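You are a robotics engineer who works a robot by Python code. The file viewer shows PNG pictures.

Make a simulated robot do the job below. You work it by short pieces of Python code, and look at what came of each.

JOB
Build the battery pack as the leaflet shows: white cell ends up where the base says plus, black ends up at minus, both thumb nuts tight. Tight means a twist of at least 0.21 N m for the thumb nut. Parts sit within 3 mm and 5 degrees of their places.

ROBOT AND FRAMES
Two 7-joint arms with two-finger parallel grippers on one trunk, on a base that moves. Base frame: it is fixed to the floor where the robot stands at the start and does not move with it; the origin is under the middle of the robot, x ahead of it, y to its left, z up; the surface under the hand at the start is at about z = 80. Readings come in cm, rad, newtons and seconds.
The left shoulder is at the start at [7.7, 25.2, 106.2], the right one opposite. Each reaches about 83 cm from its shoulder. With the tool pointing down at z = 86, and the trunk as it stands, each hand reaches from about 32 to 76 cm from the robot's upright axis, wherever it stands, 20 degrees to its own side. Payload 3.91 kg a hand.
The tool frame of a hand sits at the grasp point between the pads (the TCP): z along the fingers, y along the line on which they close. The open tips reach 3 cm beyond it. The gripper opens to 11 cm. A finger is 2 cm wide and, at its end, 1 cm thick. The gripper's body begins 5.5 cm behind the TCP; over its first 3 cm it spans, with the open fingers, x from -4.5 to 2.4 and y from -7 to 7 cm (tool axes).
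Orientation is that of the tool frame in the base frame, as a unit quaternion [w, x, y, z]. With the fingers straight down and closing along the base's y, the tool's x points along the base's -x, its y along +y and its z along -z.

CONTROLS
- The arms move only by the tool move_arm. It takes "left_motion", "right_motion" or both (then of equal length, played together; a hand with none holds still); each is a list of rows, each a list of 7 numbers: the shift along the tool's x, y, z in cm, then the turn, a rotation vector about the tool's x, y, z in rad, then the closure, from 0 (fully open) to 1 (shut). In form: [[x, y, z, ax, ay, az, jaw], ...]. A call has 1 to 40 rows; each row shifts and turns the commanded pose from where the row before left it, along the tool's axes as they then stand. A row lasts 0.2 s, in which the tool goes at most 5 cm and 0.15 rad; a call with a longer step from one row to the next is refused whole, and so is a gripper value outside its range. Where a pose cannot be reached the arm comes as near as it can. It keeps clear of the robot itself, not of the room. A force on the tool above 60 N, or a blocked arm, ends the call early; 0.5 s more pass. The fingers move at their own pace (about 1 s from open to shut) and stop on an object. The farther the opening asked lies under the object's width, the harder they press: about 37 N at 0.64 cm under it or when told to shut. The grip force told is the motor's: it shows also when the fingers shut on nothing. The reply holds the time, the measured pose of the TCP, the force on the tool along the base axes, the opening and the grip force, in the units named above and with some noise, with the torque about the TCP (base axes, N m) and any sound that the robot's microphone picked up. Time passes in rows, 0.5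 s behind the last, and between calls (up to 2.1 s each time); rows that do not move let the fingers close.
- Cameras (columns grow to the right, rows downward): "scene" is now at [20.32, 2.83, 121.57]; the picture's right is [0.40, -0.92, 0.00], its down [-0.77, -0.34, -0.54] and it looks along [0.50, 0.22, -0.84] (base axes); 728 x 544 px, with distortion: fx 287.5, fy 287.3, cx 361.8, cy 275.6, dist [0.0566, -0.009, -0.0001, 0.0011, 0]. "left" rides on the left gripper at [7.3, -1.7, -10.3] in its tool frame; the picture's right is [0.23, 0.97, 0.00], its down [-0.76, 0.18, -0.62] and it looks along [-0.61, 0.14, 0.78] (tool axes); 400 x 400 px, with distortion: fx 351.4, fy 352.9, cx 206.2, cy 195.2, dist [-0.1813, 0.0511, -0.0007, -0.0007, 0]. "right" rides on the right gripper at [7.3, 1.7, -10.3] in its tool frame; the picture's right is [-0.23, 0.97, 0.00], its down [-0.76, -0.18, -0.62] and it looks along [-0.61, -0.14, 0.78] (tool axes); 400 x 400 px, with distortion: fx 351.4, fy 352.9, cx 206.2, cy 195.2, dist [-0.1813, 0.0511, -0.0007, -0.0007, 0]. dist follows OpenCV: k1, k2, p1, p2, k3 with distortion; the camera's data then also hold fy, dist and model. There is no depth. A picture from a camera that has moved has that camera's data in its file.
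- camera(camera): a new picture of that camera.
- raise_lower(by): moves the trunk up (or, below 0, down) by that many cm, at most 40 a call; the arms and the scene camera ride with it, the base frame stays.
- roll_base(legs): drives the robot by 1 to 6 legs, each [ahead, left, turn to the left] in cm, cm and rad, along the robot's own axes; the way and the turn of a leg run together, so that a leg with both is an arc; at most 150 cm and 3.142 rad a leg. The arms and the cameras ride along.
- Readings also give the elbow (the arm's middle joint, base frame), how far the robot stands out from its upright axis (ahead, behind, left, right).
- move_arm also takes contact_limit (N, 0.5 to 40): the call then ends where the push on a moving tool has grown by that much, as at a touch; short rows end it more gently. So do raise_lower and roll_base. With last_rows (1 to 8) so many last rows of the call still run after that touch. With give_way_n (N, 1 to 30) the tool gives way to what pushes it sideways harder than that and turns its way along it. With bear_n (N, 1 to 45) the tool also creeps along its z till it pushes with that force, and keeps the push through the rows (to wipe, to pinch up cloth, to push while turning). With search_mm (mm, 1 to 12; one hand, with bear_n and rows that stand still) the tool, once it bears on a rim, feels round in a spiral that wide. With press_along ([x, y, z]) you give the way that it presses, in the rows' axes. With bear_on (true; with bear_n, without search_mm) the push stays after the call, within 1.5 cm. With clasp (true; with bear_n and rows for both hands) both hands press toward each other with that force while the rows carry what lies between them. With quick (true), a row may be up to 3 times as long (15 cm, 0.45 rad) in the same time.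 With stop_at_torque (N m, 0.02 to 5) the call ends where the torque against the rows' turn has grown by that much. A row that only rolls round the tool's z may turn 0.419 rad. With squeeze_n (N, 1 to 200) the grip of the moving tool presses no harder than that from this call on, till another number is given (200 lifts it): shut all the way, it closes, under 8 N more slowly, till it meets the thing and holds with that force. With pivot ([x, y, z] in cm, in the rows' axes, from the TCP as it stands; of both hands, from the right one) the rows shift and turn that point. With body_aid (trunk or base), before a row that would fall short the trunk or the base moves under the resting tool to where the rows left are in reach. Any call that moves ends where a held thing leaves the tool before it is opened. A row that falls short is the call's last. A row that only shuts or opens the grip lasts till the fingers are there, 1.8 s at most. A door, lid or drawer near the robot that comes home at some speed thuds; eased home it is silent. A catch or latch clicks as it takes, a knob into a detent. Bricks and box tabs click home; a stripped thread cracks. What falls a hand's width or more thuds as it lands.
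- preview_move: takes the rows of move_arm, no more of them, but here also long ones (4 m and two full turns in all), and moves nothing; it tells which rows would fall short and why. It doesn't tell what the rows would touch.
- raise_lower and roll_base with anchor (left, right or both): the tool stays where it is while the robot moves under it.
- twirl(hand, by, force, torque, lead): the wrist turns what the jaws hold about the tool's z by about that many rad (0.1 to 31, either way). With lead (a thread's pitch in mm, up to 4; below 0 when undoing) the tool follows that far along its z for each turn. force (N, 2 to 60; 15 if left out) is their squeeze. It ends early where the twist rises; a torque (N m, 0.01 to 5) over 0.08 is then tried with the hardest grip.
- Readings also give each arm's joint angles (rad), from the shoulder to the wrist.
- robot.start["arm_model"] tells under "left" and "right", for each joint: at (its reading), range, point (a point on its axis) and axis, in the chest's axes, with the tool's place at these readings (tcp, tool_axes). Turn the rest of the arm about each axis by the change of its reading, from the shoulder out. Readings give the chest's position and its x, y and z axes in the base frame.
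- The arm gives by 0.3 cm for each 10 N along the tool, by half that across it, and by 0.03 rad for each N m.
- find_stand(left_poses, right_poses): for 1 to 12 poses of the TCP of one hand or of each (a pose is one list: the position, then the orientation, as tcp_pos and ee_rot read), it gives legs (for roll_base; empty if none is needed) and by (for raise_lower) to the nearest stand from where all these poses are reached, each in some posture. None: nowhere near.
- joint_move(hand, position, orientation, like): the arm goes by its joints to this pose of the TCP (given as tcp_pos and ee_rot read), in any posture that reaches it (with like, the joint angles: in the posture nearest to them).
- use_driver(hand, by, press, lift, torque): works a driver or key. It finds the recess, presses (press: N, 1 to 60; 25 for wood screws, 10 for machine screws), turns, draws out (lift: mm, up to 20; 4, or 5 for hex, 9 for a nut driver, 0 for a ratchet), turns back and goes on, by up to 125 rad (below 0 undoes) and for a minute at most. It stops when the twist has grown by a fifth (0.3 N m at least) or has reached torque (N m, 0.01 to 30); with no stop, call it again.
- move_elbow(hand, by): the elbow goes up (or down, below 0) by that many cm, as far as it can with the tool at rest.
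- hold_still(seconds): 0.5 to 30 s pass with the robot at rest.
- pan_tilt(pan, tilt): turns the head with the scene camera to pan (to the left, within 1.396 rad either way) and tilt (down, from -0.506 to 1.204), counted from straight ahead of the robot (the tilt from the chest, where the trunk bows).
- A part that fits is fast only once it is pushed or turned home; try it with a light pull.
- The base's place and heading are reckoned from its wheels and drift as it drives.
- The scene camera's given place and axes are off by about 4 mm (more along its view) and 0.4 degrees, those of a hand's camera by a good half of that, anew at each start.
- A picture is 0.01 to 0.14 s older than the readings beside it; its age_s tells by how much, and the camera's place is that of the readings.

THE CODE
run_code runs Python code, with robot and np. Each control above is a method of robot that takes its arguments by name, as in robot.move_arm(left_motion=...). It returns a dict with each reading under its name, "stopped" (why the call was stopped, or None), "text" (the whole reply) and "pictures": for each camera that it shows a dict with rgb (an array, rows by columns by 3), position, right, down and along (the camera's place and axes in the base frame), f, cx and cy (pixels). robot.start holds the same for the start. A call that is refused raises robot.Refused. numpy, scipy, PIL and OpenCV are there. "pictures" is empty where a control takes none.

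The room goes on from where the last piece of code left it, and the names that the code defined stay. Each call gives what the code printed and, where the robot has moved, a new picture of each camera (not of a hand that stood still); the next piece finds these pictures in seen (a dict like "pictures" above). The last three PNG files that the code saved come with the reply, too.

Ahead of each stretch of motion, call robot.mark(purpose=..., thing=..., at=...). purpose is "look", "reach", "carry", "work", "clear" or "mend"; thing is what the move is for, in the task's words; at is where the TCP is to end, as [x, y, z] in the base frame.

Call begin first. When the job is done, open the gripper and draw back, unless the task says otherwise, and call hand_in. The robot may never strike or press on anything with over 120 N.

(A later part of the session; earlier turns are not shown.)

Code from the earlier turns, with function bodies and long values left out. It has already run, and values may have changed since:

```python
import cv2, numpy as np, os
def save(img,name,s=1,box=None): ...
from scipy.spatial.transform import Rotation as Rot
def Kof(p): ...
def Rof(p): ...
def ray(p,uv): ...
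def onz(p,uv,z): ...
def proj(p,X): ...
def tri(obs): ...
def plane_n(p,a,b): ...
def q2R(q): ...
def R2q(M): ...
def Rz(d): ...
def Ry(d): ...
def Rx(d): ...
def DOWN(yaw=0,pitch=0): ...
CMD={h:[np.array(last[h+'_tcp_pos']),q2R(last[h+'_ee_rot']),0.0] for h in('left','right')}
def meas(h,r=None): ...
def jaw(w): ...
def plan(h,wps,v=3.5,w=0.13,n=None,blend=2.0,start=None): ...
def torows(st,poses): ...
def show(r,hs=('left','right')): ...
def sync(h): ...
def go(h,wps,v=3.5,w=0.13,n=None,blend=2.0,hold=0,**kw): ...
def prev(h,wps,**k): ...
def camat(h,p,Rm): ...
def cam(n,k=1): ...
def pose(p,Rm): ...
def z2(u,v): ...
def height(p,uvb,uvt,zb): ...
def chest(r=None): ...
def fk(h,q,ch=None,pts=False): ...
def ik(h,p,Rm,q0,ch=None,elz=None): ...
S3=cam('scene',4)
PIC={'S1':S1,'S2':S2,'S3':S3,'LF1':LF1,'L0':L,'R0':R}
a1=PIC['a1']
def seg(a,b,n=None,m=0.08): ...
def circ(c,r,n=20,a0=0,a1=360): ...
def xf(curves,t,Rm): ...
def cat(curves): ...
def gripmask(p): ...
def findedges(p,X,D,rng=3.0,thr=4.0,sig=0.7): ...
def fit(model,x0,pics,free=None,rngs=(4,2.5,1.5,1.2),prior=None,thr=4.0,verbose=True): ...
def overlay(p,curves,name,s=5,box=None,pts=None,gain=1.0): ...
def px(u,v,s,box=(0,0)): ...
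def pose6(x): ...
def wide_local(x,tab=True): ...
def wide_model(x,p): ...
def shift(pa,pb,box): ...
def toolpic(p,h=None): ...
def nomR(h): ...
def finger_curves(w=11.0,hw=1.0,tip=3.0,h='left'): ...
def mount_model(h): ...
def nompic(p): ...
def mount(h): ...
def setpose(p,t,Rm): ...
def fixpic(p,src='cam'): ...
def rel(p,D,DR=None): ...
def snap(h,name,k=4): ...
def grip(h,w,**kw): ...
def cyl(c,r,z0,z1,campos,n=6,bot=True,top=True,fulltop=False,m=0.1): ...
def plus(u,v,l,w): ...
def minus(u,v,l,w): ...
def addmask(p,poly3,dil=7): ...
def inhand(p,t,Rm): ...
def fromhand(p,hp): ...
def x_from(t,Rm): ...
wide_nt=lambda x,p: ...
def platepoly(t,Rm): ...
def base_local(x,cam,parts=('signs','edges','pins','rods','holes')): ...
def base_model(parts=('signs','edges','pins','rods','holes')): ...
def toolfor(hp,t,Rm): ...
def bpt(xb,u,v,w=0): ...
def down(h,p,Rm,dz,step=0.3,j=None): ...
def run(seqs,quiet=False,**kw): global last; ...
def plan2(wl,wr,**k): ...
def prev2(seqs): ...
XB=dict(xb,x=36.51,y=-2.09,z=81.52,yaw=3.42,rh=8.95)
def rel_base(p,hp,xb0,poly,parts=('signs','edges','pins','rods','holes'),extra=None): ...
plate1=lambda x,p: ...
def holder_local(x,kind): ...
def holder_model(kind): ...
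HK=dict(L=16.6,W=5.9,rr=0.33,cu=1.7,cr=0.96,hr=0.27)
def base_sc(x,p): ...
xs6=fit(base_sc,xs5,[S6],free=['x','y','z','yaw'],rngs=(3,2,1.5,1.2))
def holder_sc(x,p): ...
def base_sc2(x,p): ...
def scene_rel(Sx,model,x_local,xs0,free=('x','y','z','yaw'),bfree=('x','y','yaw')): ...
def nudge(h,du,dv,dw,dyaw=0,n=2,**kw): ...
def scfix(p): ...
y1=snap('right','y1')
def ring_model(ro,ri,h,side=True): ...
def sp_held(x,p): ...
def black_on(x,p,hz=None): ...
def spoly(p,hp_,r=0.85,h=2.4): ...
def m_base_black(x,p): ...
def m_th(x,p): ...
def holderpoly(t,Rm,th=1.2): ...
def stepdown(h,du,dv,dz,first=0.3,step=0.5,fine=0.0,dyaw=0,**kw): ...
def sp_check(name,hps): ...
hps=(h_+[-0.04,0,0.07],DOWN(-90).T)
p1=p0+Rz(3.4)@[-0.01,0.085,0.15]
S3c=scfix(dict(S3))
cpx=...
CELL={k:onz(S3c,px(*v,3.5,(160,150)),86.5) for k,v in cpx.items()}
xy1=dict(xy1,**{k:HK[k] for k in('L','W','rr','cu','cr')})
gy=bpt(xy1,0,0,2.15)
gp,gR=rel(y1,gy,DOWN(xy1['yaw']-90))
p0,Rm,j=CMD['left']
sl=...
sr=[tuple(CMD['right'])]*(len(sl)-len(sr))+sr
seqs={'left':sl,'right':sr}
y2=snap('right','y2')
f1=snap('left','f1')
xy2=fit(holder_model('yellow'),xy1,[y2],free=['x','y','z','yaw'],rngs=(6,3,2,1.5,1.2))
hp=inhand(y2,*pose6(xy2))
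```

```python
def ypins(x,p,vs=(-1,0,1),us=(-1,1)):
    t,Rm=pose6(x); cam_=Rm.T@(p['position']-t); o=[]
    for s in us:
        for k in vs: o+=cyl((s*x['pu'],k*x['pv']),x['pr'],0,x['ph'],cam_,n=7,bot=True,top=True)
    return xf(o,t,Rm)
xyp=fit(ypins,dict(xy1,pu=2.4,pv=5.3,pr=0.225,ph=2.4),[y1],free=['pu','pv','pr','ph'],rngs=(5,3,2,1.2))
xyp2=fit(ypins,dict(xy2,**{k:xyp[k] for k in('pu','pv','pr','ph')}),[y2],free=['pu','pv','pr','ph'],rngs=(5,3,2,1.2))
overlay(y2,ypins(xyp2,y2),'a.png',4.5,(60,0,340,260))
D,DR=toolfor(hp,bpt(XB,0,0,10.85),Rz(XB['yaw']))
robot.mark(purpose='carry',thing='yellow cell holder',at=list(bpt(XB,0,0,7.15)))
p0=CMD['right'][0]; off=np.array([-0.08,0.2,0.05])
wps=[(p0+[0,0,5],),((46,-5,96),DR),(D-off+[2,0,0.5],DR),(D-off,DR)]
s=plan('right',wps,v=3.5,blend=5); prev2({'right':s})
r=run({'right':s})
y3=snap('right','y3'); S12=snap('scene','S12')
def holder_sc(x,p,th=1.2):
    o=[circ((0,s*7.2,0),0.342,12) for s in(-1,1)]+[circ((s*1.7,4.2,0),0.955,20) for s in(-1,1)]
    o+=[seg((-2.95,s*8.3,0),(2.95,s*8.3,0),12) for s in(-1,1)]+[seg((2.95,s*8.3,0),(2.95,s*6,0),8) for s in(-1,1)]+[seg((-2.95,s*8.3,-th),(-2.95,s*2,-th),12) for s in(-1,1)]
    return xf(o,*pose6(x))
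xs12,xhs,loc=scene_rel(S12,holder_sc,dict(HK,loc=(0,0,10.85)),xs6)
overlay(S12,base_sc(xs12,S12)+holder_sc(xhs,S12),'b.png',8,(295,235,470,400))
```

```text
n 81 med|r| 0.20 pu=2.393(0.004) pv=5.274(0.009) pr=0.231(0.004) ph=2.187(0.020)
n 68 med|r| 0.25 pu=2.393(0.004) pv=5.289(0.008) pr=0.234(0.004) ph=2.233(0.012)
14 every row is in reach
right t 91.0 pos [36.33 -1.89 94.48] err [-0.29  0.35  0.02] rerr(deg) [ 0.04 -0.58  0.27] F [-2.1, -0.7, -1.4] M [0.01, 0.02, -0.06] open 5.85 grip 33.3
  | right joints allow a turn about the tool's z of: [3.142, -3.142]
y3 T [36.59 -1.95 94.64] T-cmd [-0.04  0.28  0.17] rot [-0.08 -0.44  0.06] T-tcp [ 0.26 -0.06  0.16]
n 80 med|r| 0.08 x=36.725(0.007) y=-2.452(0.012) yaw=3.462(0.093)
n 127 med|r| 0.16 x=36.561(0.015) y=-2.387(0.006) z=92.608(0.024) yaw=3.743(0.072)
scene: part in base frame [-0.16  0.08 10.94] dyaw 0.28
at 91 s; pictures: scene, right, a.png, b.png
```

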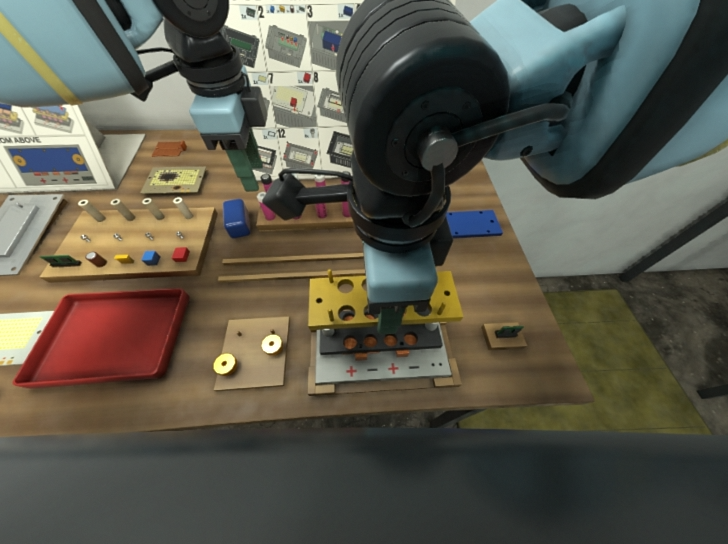

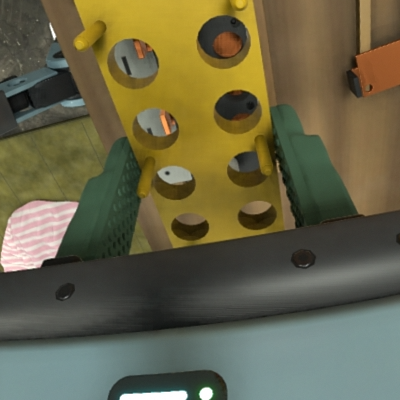

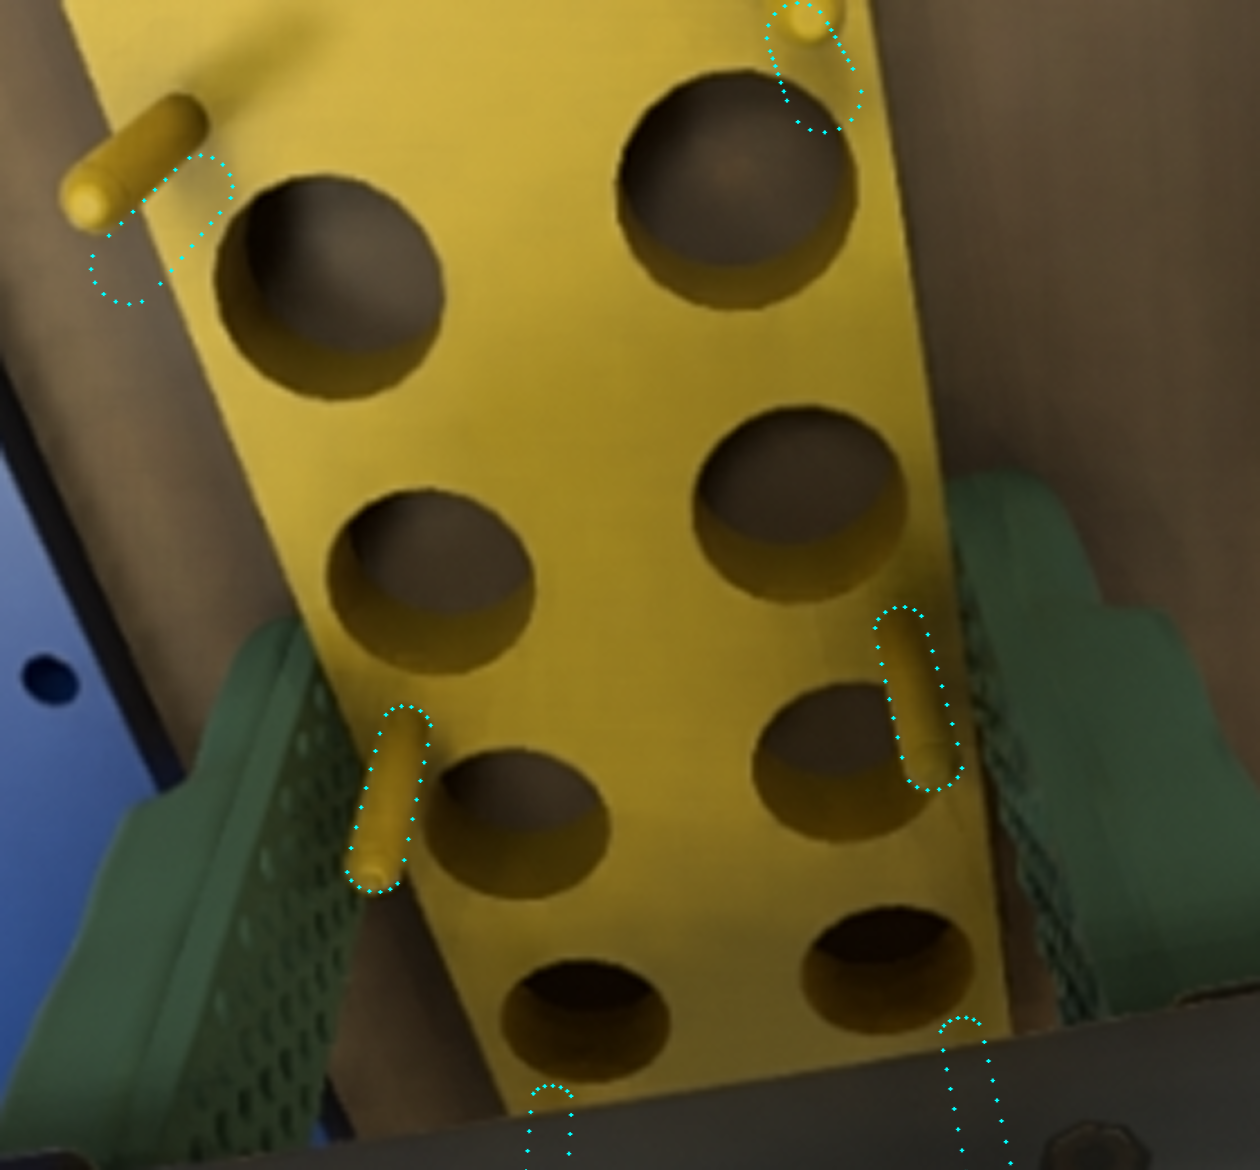

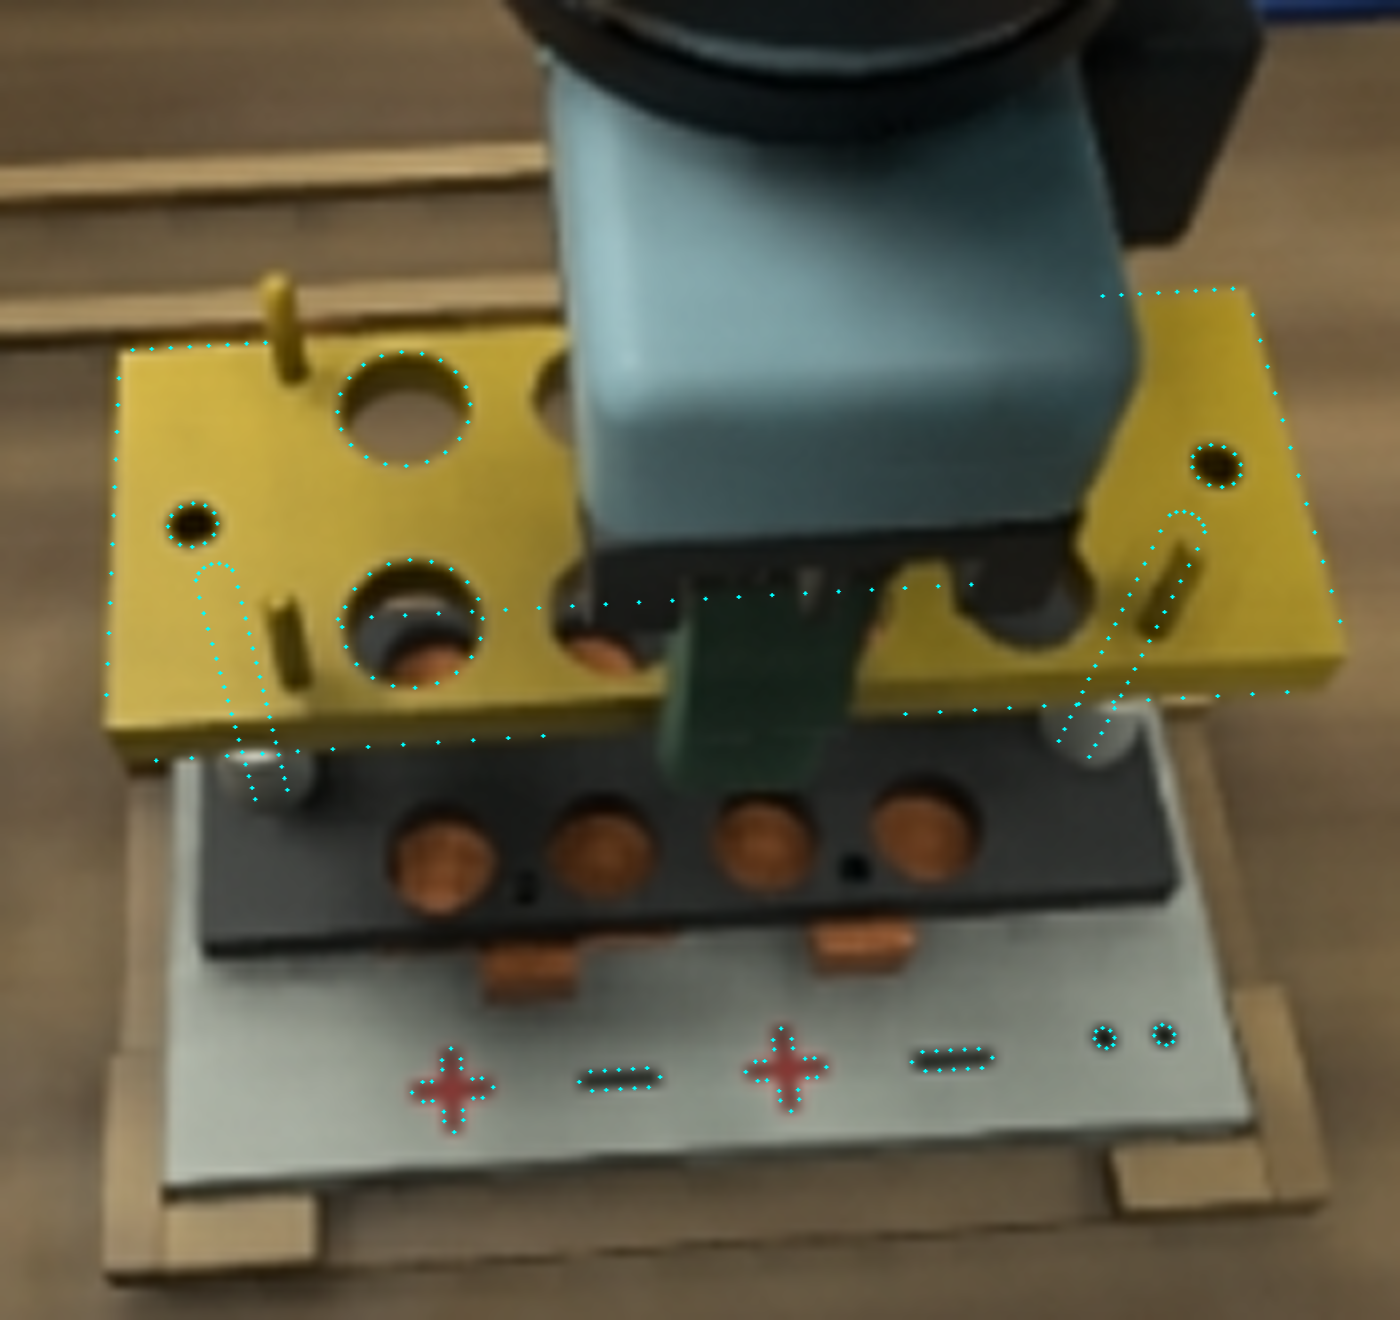

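```python
xyp=fit(ypins,dict(xy1,pu=2.4,pv=5.75,pr=0.23,ph=2.2),[y1],free=['pu','pv','pr','ph'],rngs=(4,2,1.2))
xyp2=fit(ypins,dict(xy2,**{k:xyp[k] for k in('pu','pv','pr','ph')}),[y2],free=['pu','pv','pr','ph'],rngs=(3,2,1.2))
r=stepdown('right',0.16,-0.08,2.6,first=0.35,step=0.33,dyaw=-0.25,contact_limit=6)
S13=snap('scene','S13')
zz=10.94-(D[2]-off[2]-CMD['right'][0][2])
xs13,xhs,loc=scene_rel(S13,holder_sc,dict(HK,loc=(0,0,zz)),xs12)
```

```text
n 125 med|r| 0.13 pu=2.401(0.003) pv=5.801(0.004) pr=0.232(0.003) ph=2.187(0.017)
n 86 med|r| 0.20 pu=2.395(0.003) pv=5.802(0.003) pr=0.232(0.002) ph=2.238(0.010)
right t 93.1 pos [36.62 -2.   91.87] err [-0.17  0.31  0.01] rerr(deg) [-0.13 -0.42 -0.13] F [0.9, 0.5, -1.8] M [0.0, 0.01, -0.01] open 5.85 grip 33.4
  | right joints allow a turn about the tool's z of: [3.142, -3.142]
n 80 med|r| 0.07 x=36.736(0.007) y=-2.452(0.012) yaw=3.390(0.092)
n 116 med|r| 0.20 x=36.724(0.017) y=-2.404(0.009) z=90.007(0.032) yaw=3.187(0.086)
scene: part in base frame [-0.01  0.05  8.34] dyaw -0.20
at 93 s; pictures: scene, right
```

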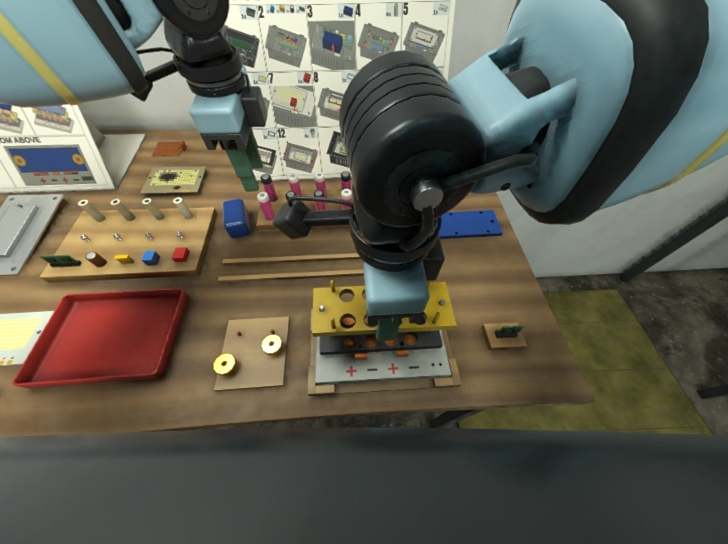

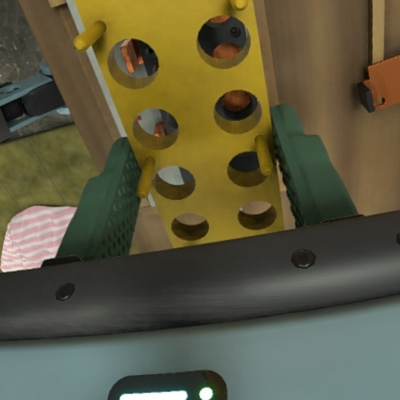

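```python
r=stepdown('right',0.01,-0.04,8.34-4.75,first=0.1,step=0.4,fine=0.8,dyaw=0.12,contact_limit=7)
S14=snap('scene','S14')
zz=10.94-(D[2]-off[2]-CMD['right'][0][2]); print(zz)
xs14,xhs,loc=scene_rel(S14,holder_sc,dict(HK,loc=(0,0,zz)),xs12)
```

```text
right t 94.6 pos [36.61 -2.12 91.12] err [-0.19  0.23  2.85] rerr(deg) [ 0.43 -0.33 -0.  ] F [-0.4, -1.3, -0.2] M [-0.03, 0.03, 0.03] open 5.85 grip 33.9
STOPPED: stopped in row 5 (right hand): the force on the tool changed by as much as was asked; the commanded pose now lies on the row's line, as far along as the tool got
  | right joints allow a turn about the tool's z of: [3.142, -3.142] / stopped in row 5 (right hand): the force on the tool changed by as much as was asked; the commanded pose now lies on the row's line, as far along as the tool got
7.590000000000005
n 80 med|r| 0.08 x=36.747(0.007) y=-2.471(0.012) yaw=3.404(0.093)
n 98 med|r| 0.26 x=36.807(0.030) y=-2.524(0.010) z=89.475(0.063) yaw=3.121(0.132)
scene: part in base frame [ 0.06 -0.06  7.81] dyaw -0.28
at 95 s; pictures: scene, right
```

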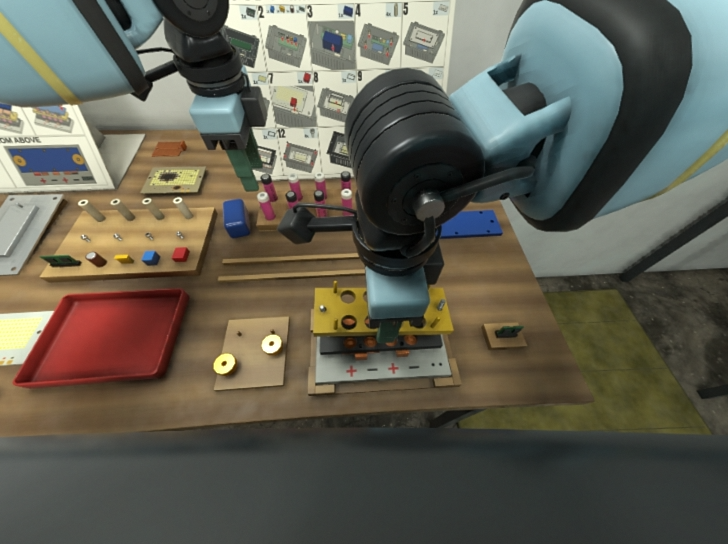

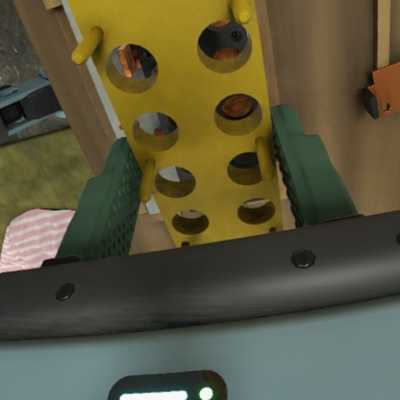

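```python
y4=snap('right','y4')
x0=dict(HK,**x_from(*fromhand(y4,hp)))
best=None
for rx in(2,4,6):
    xh=fit(holder_model('yellow'),dict(x0,rx=x0['rx']+rx),[y4],free=['x','y','z','yaw','rx','ry'],rngs=(6,4,2,1.5,1.2))
hp4=inhand(y4,*pose6(xh)); print(hp4[0],np.degrees(Rot.from_matrix(hp4[1]@DOWN(-90)).as_rotvec()))
overlay(y4,holder_model('yellow')(xh,y4),'a.png',4.5,(60,0,340,260))
xh_=fit(holder_sc,dict(xhs,rx=xh['rx']),[S14],free=['x','y','z','yaw'],rngs=(3,2,1.5,1.2))
tb,Rb=pose6(xs14); t,Rm=pose6(xh_)
for v in(7.2,-7.2): print('hole top/bottom',Rb.T@(t+Rm@[0,v,0]-tb),Rb.T@(t+Rm@[0,v,-1.2]-tb))
overlay(S14,base_sc(xs14,S14)+holder_sc(xh_,S14),'b.png',8,(295,255,470,400))
```

```text
y4 T [36.94 -2.08 91.19] T-cmd [0.14 0.26 0.08] rot [ 0.44 -0.34 -0.02] T-tcp [0.33 0.04 0.07]
n 200 med|r| 0.10 x=36.920(0.002) y=-2.146(0.004) z=89.059(0.007) yaw=3.173(0.025) rx=5.630(0.058) ry=-0.642(0.101)
n 200 med|r| 0.10 x=36.920(0.002) y=-2.146(0.004) z=89.059(0.007) yaw=3.173(0.025) rx=5.630(0.058) ry=-0.642(0.101)
n 200 med|r| 0.10 x=36.920(0.002) y=-2.146(0.004) z=89.059(0.007) yaw=3.173(0.025) rx=5.630(0.058) ry=-0.642(0.101)
[-0.07 -0.03  2.13] [-0.37  5.23 -0.05]
n 122 med|r| 0.15 x=36.756(0.015) y=-2.540(0.008) z=89.206(0.031) yaw=3.205(0.075)
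hole top/bottom [0.03 7.1  8.25] [0.03 7.21 7.05]
hole top/bottom [-0.02 -7.23  6.83] [-0.02 -7.12  5.64]
at 95 s; pictures: a.png, b.png
```

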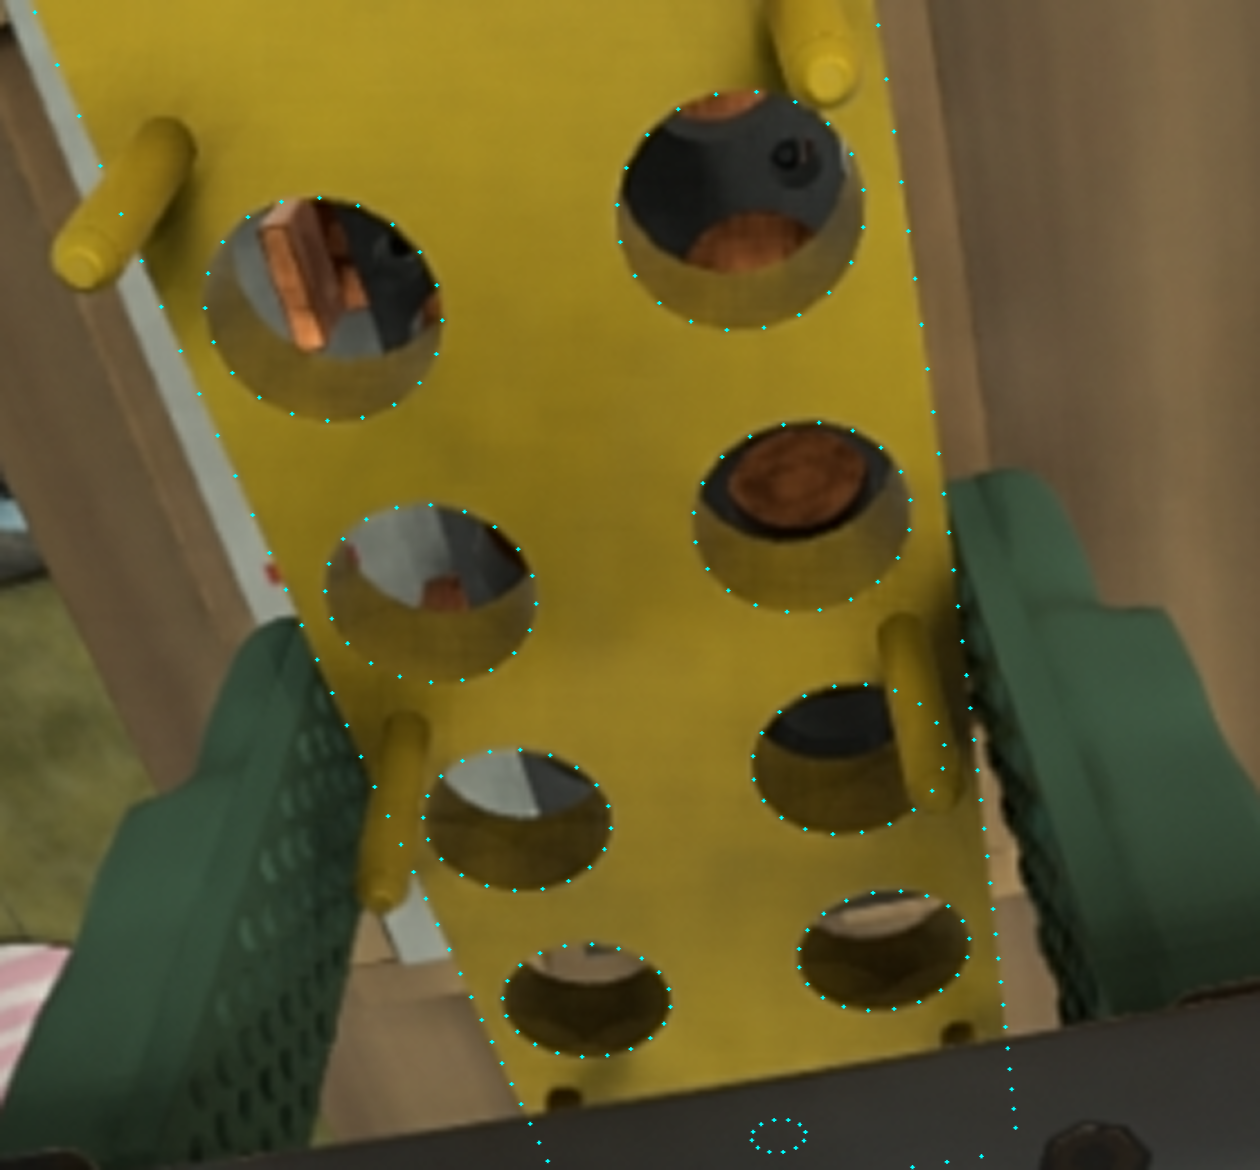

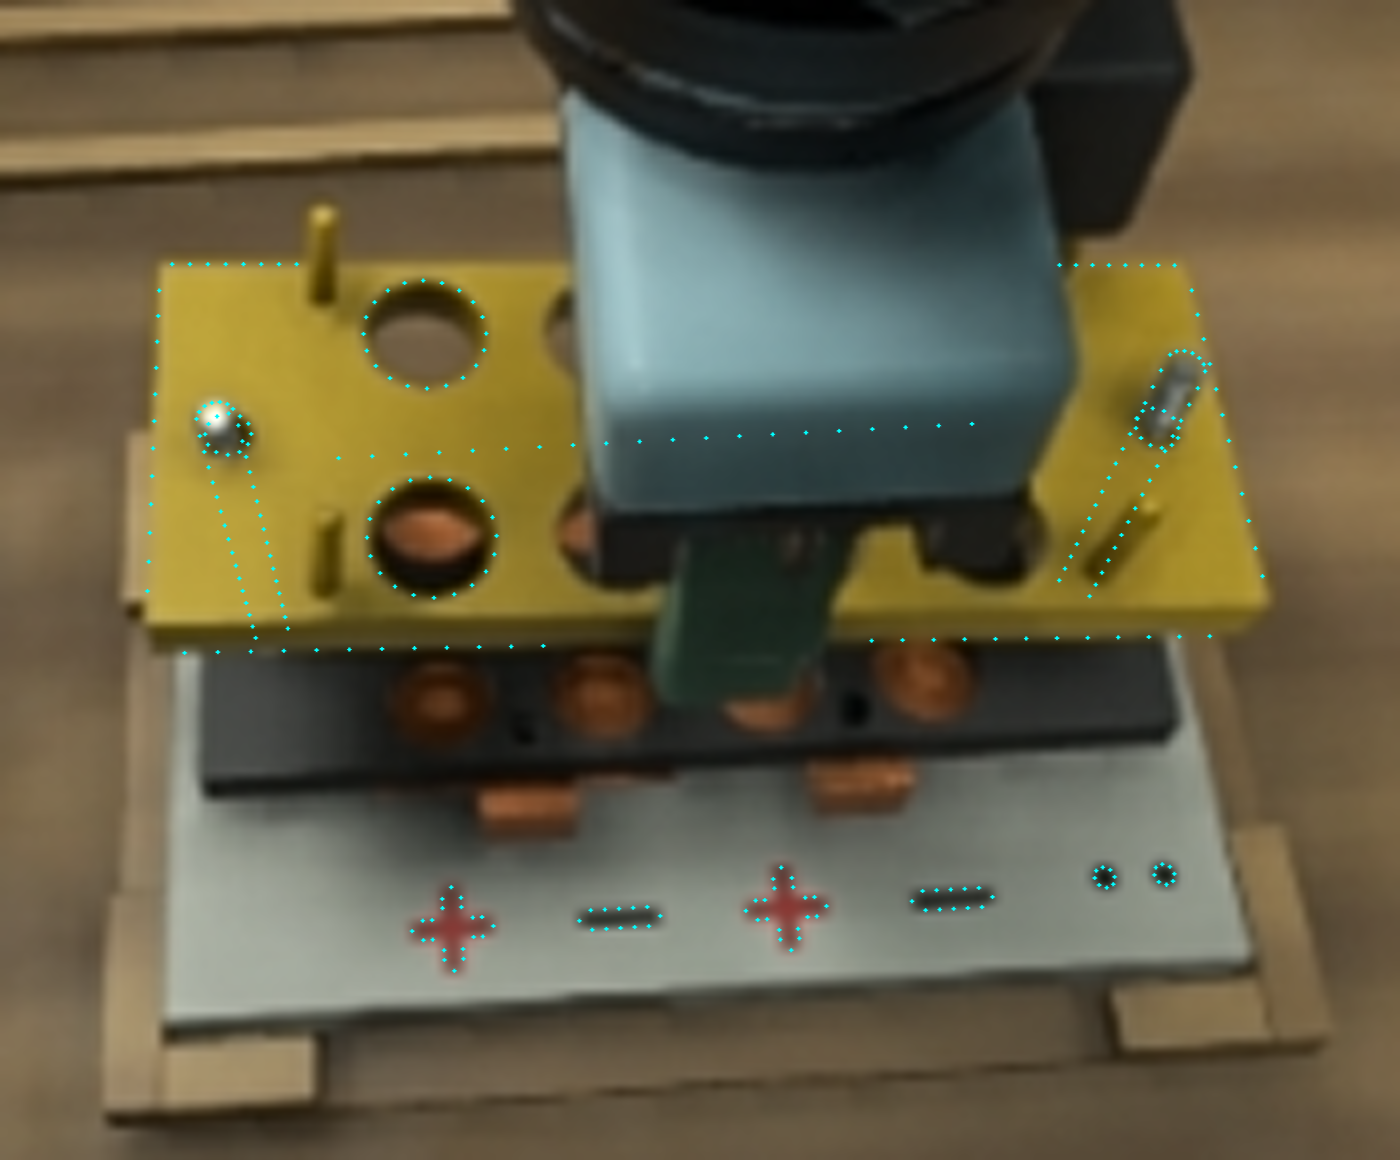

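```python
robot.mark(purpose='mend',thing='yellow cell holder',at=list(bpt(XB,0,0,7.15)))
def about(h,piv_off,dR,dt,n):
    p0,Rm,j=CMD[h]; c=p0+piv_off; rv=Rot.from_matrix(dR).as_rotvec(); o=[]
    for i in range(n):
        f=(i+1)/n; Q=Rot.from_rotvec(rv*f).as_matrix(); o.append((c+Q@(p0-c)+dt*f,Q@Rm,j))
    return o
Rb0=Rz(XB['yaw'])
tt,RR=fromhand(y4,hp4); piv=tt+RR@[0,7.2,-1.2]-y4['T']
dR=Rb0@Rz(0.2)@Rx(-4.3)@Rb0.T
r=run({'right':about('right',piv,dR,Rb0@[-0.03,-0.01,0.15],4)},contact_limit=8)
def ycheck(name,xg):
    y=snap('right','y'+name); Sx=snap('scene','S'+name)
    xh=fit(holder_model('yellow'),dict(HK,**x_from(*fromhand(y,hp4))),[y],free=['x','y','z','yaw','rx','ry'],rngs=(6,4,2,1.5,1.2))
    h_=inhand(y,*pose6(xh)); print('in hand',h_[0],np.degrees(Rot.from_matrix(h_[1]@DOWN(-90)).as_rotvec()))
    xs_=fit(base_sc2,xs12,[Sx],free=['x','y','yaw'],rngs=(2,1.5,1.2)); tb,Rb=pose6(xs_)
    xh_=fit(holder_sc,dict(HK,x=tb[0],y=tb[1],z=tb[2]+xh['z']-81.55,yaw=xs_['yaw'],rx=xh['rx']),[Sx],free=['x','y','z','yaw'],rngs=(3,2,1.5,1.2))
    t,Rm=pose6(xh_)
    for v in(7.2,-7.2): print('hole top/bottom',Rb.T@(t+Rm@[0,v,0]-tb),Rb.T@(t+Rm@[0,v,-1.2]-tb))
    overlay(Sx,base_sc(xs_,Sx)+holder_sc(xh_,Sx),'b.png',8,(295,255,470,400))
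    return y,h_,xh
y5,hp5,xh=ycheck('15',None)
```

```text
right t 95.7 pos [36.56 -1.79 91.87] err [-0.22  0.35  0.07] rerr(deg) [ 0.03 -0.2  -0.19] F [-1.6, -0.5, -1.0] M [-0.02, 0.06, -0.04] open 5.85 grip 33.4
  | right joints allow a turn about the tool's z of: [3.142, -3.142]
y15 T [36.8  -1.82 91.92] T-cmd [0.01 0.32 0.12] rot [ 0.09 -0.07 -0.28] T-tcp [ 0.24 -0.03  0.05]
n 199 med|r| 0.10 x=36.776(0.002) y=-2.050(0.005) z=89.797(0.007) yaw=3.138(0.025) rx=1.000(0.057) ry=-0.341(0.098)
in hand [-0.07 -0.03  2.13] [-0.34  5.23 -0.05]
n 80 med|r| 0.06 x=36.747(0.007) y=-2.466(0.011) yaw=3.412(0.092)
n 118 med|r| 0.18 x=36.761(0.018) y=-2.439(0.009) z=89.950(0.034) yaw=3.358(0.080)
hole top/bottom [0.02 7.22 8.41] [0.02 7.25 7.21]
hole top/bottom [ 0.01 -7.17  8.16] [ 0.01 -7.15  6.96]
at 96 s; pictures: scene, right, b.png
```

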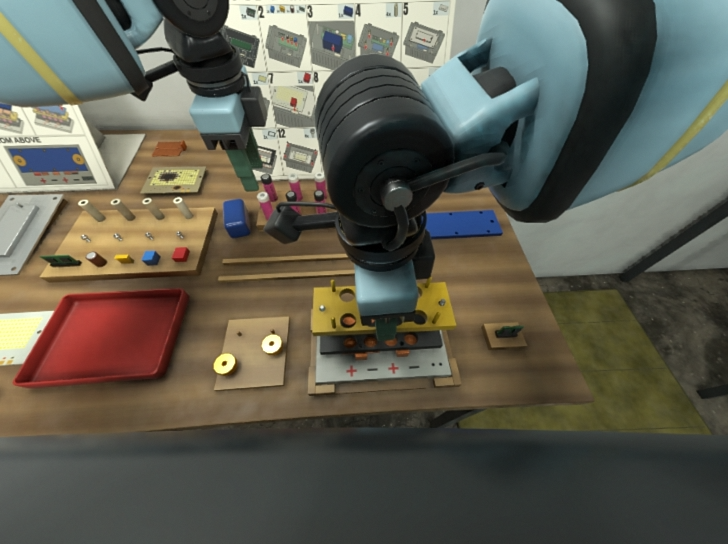

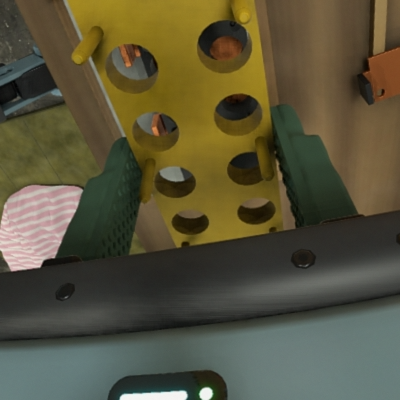

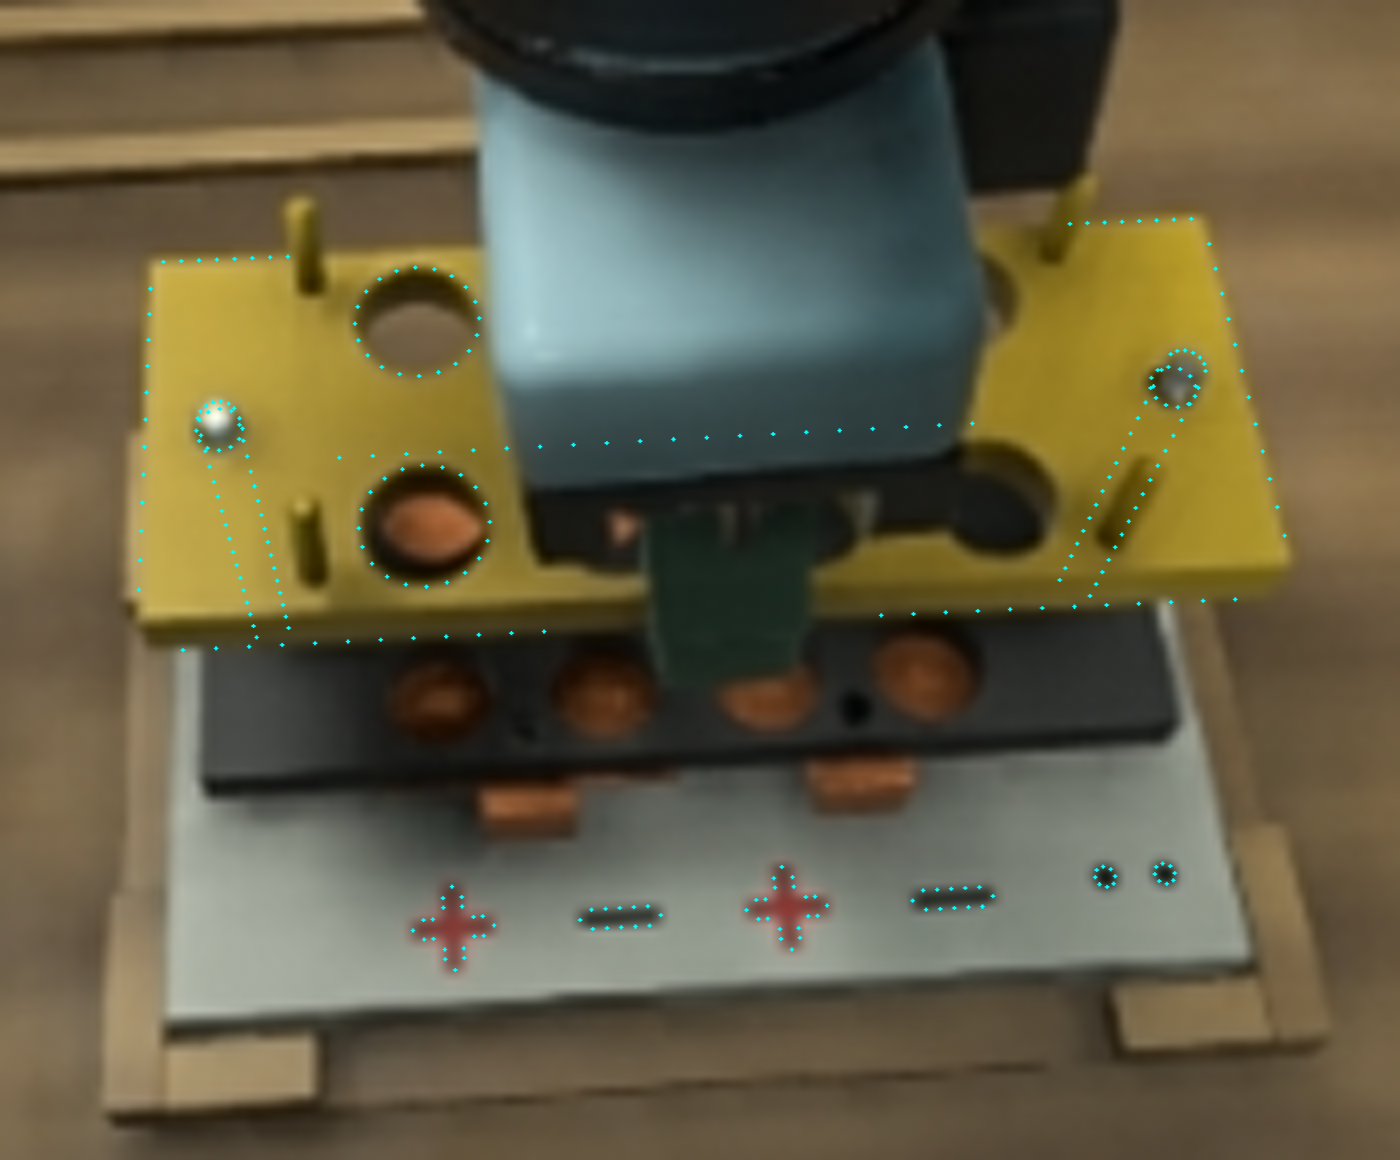

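```python
r=stepdown('right',-0.03,-0.05,0.65,first=0.05,step=0.2,contact_limit=3)
y6,hp6,xh=ycheck('16',None)
```

```text
right t 97.0 pos [36.66 -1.97 91.55] err [-0.1   0.22  0.4 ] rerr(deg) [ 0.36 -0.35 -0.19] F [0.3, 0.6, -0.1] M [0.07, 0.0, -0.01] open 5.85 grip 33.7
STOPPED: stopped in row 4 (right hand): the force on the tool changed by as much as was asked; the commanded pose now lies on the row's line, as far along as the tool got
  | right joints allow a turn about the tool's z of: [3.142, -3.142] / stopped in row 4 (right hand): the force on the tool changed by as much as was asked; the commanded pose now lies on the row's line, as far along as the tool got
y16 T [36.82 -1.94 91.72] T-cmd [0.07 0.25 0.24] rot [ 0.26 -0.19 -0.24] T-tcp [0.16 0.03 0.17]
n 199 med|r| 0.09 x=36.807(0.002) y=-2.170(0.005) z=89.597(0.007) yaw=3.179(0.025) rx=1.374(0.056) ry=-0.452(0.096)
in hand [-0.08 -0.03  2.13] [-0.32  5.44 -0.05]
n 80 med|r| 0.08 x=36.747(0.007) y=-2.466(0.012) yaw=3.412(0.093)
n 124 med|r| 0.17 x=36.763(0.015) y=-2.537(0.007) z=89.741(0.029) yaw=3.342(0.077)
hole top/bottom [0.02 7.13 8.25] [0.02 7.15 7.05]
hole top/bottom [ 0.   -7.27  7.9 ] [ 0.   -7.24  6.7 ]
at 97 s; pictures: scene, b.png
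```

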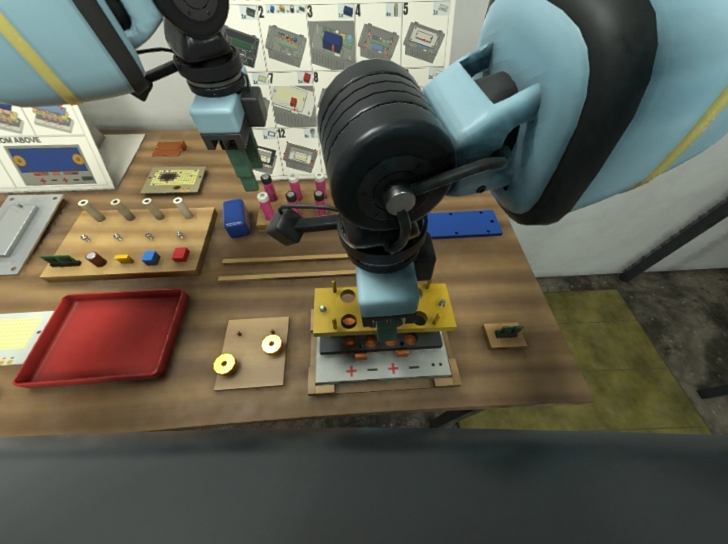

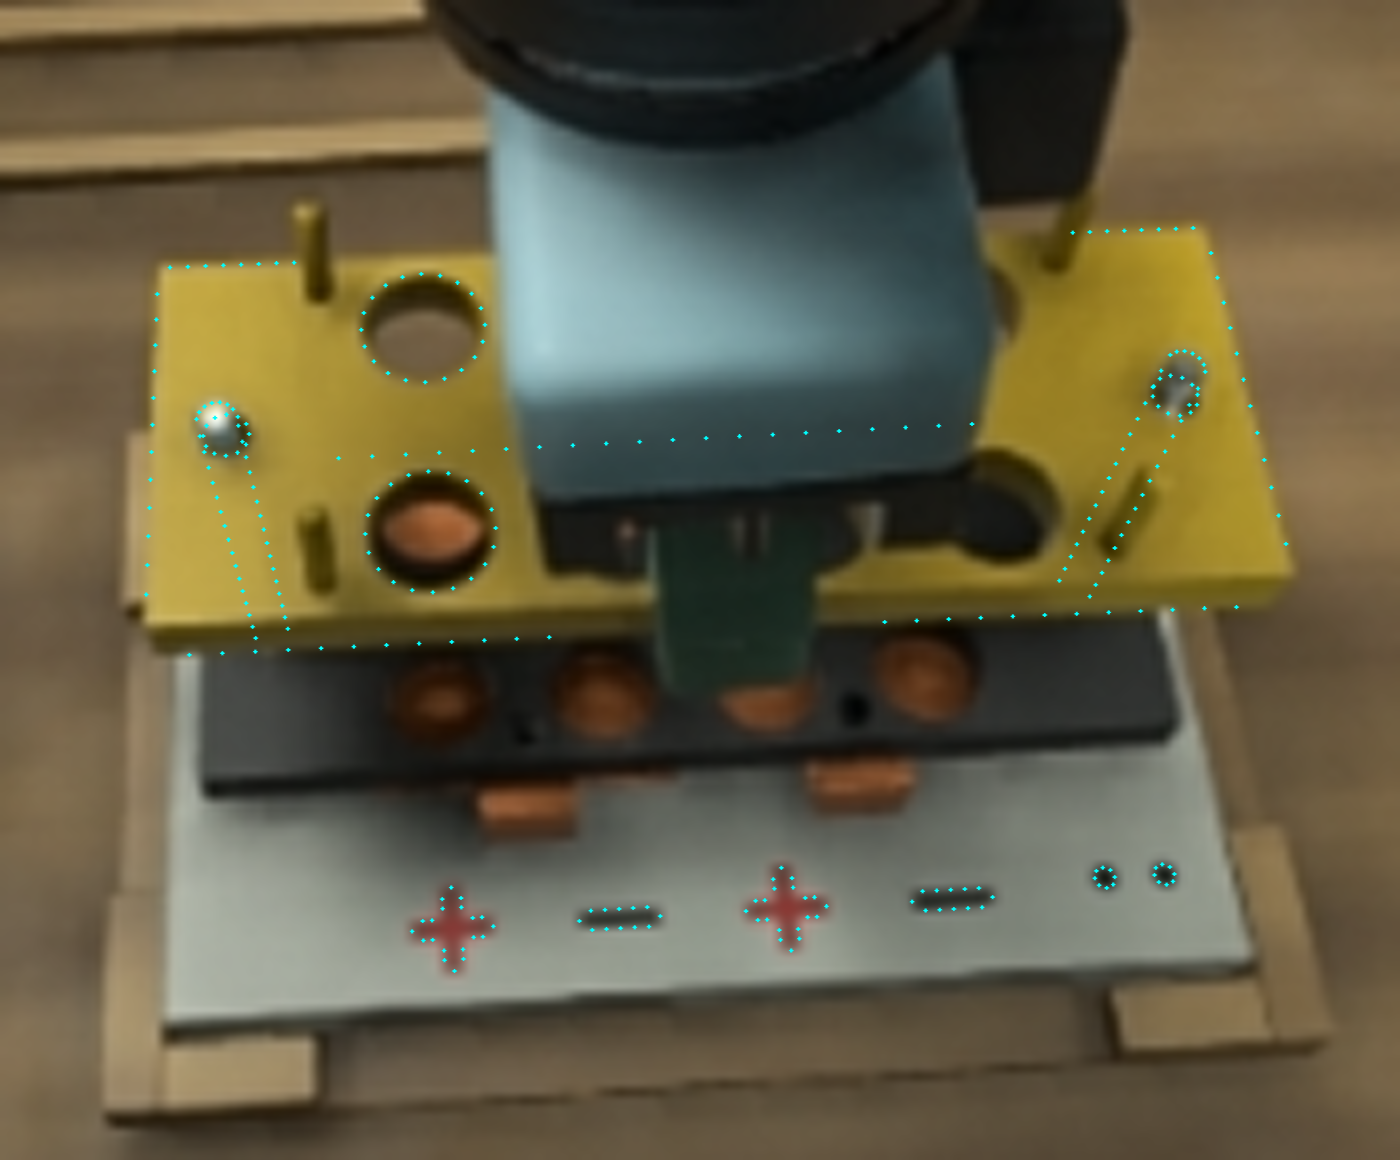

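```python
p0,Rm,j=CMD['right']
seq=[(p0+Rb0@d,Rm,j) for d in([-0.01,0.06,-0.02],[-0.02,0.11,-0.08],[-0.02,0.11,-0.2],[-0.02,0.1,-0.4],[-0.02,0.09,-0.6])]
r=run({'right':seq},contact_limit=4)
y7,hp7,xh=ycheck('17',None)
```

```text
right t 98.3 pos [36.54 -1.79 91.12] err [-0.19  0.31  0.24] rerr(deg) [ 0.11 -0.28 -0.19] F [0.2, -1.6, -0.5] M [-0.02, -0.01, 0.01] open 5.85 grip 33.3
  | right joints allow a turn about the tool's z of: [3.142, -3.142]
y17 T [36.73 -1.77 91.03] T-cmd [-0.    0.33  0.15] rot [ 0.07 -0.16 -0.17] T-tcp [ 0.19  0.02 -0.09]
n 197 med|r| 0.09 x=36.710(0.002) y=-2.012(0.005) z=88.903(0.007) yaw=3.253(0.025) rx=1.188(0.058) ry=-0.408(0.095)
in hand [-0.08 -0.03  2.14] [-0.33  5.44 -0.06]
n 80 med|r| 0.08 x=36.746(0.007) y=-2.467(0.012) yaw=3.407(0.094)
n 120 med|r| 0.14 x=36.705(0.015) y=-2.418(0.007) z=89.155(0.029) yaw=3.321(0.075)
hole top/bottom [-0.03  7.25  7.64] [-0.03  7.27  6.44]
hole top/bottom [-0.05 -7.15  7.34] [-0.05 -7.12  6.14]
at 98 s; pictures: scene, right, b.png
```

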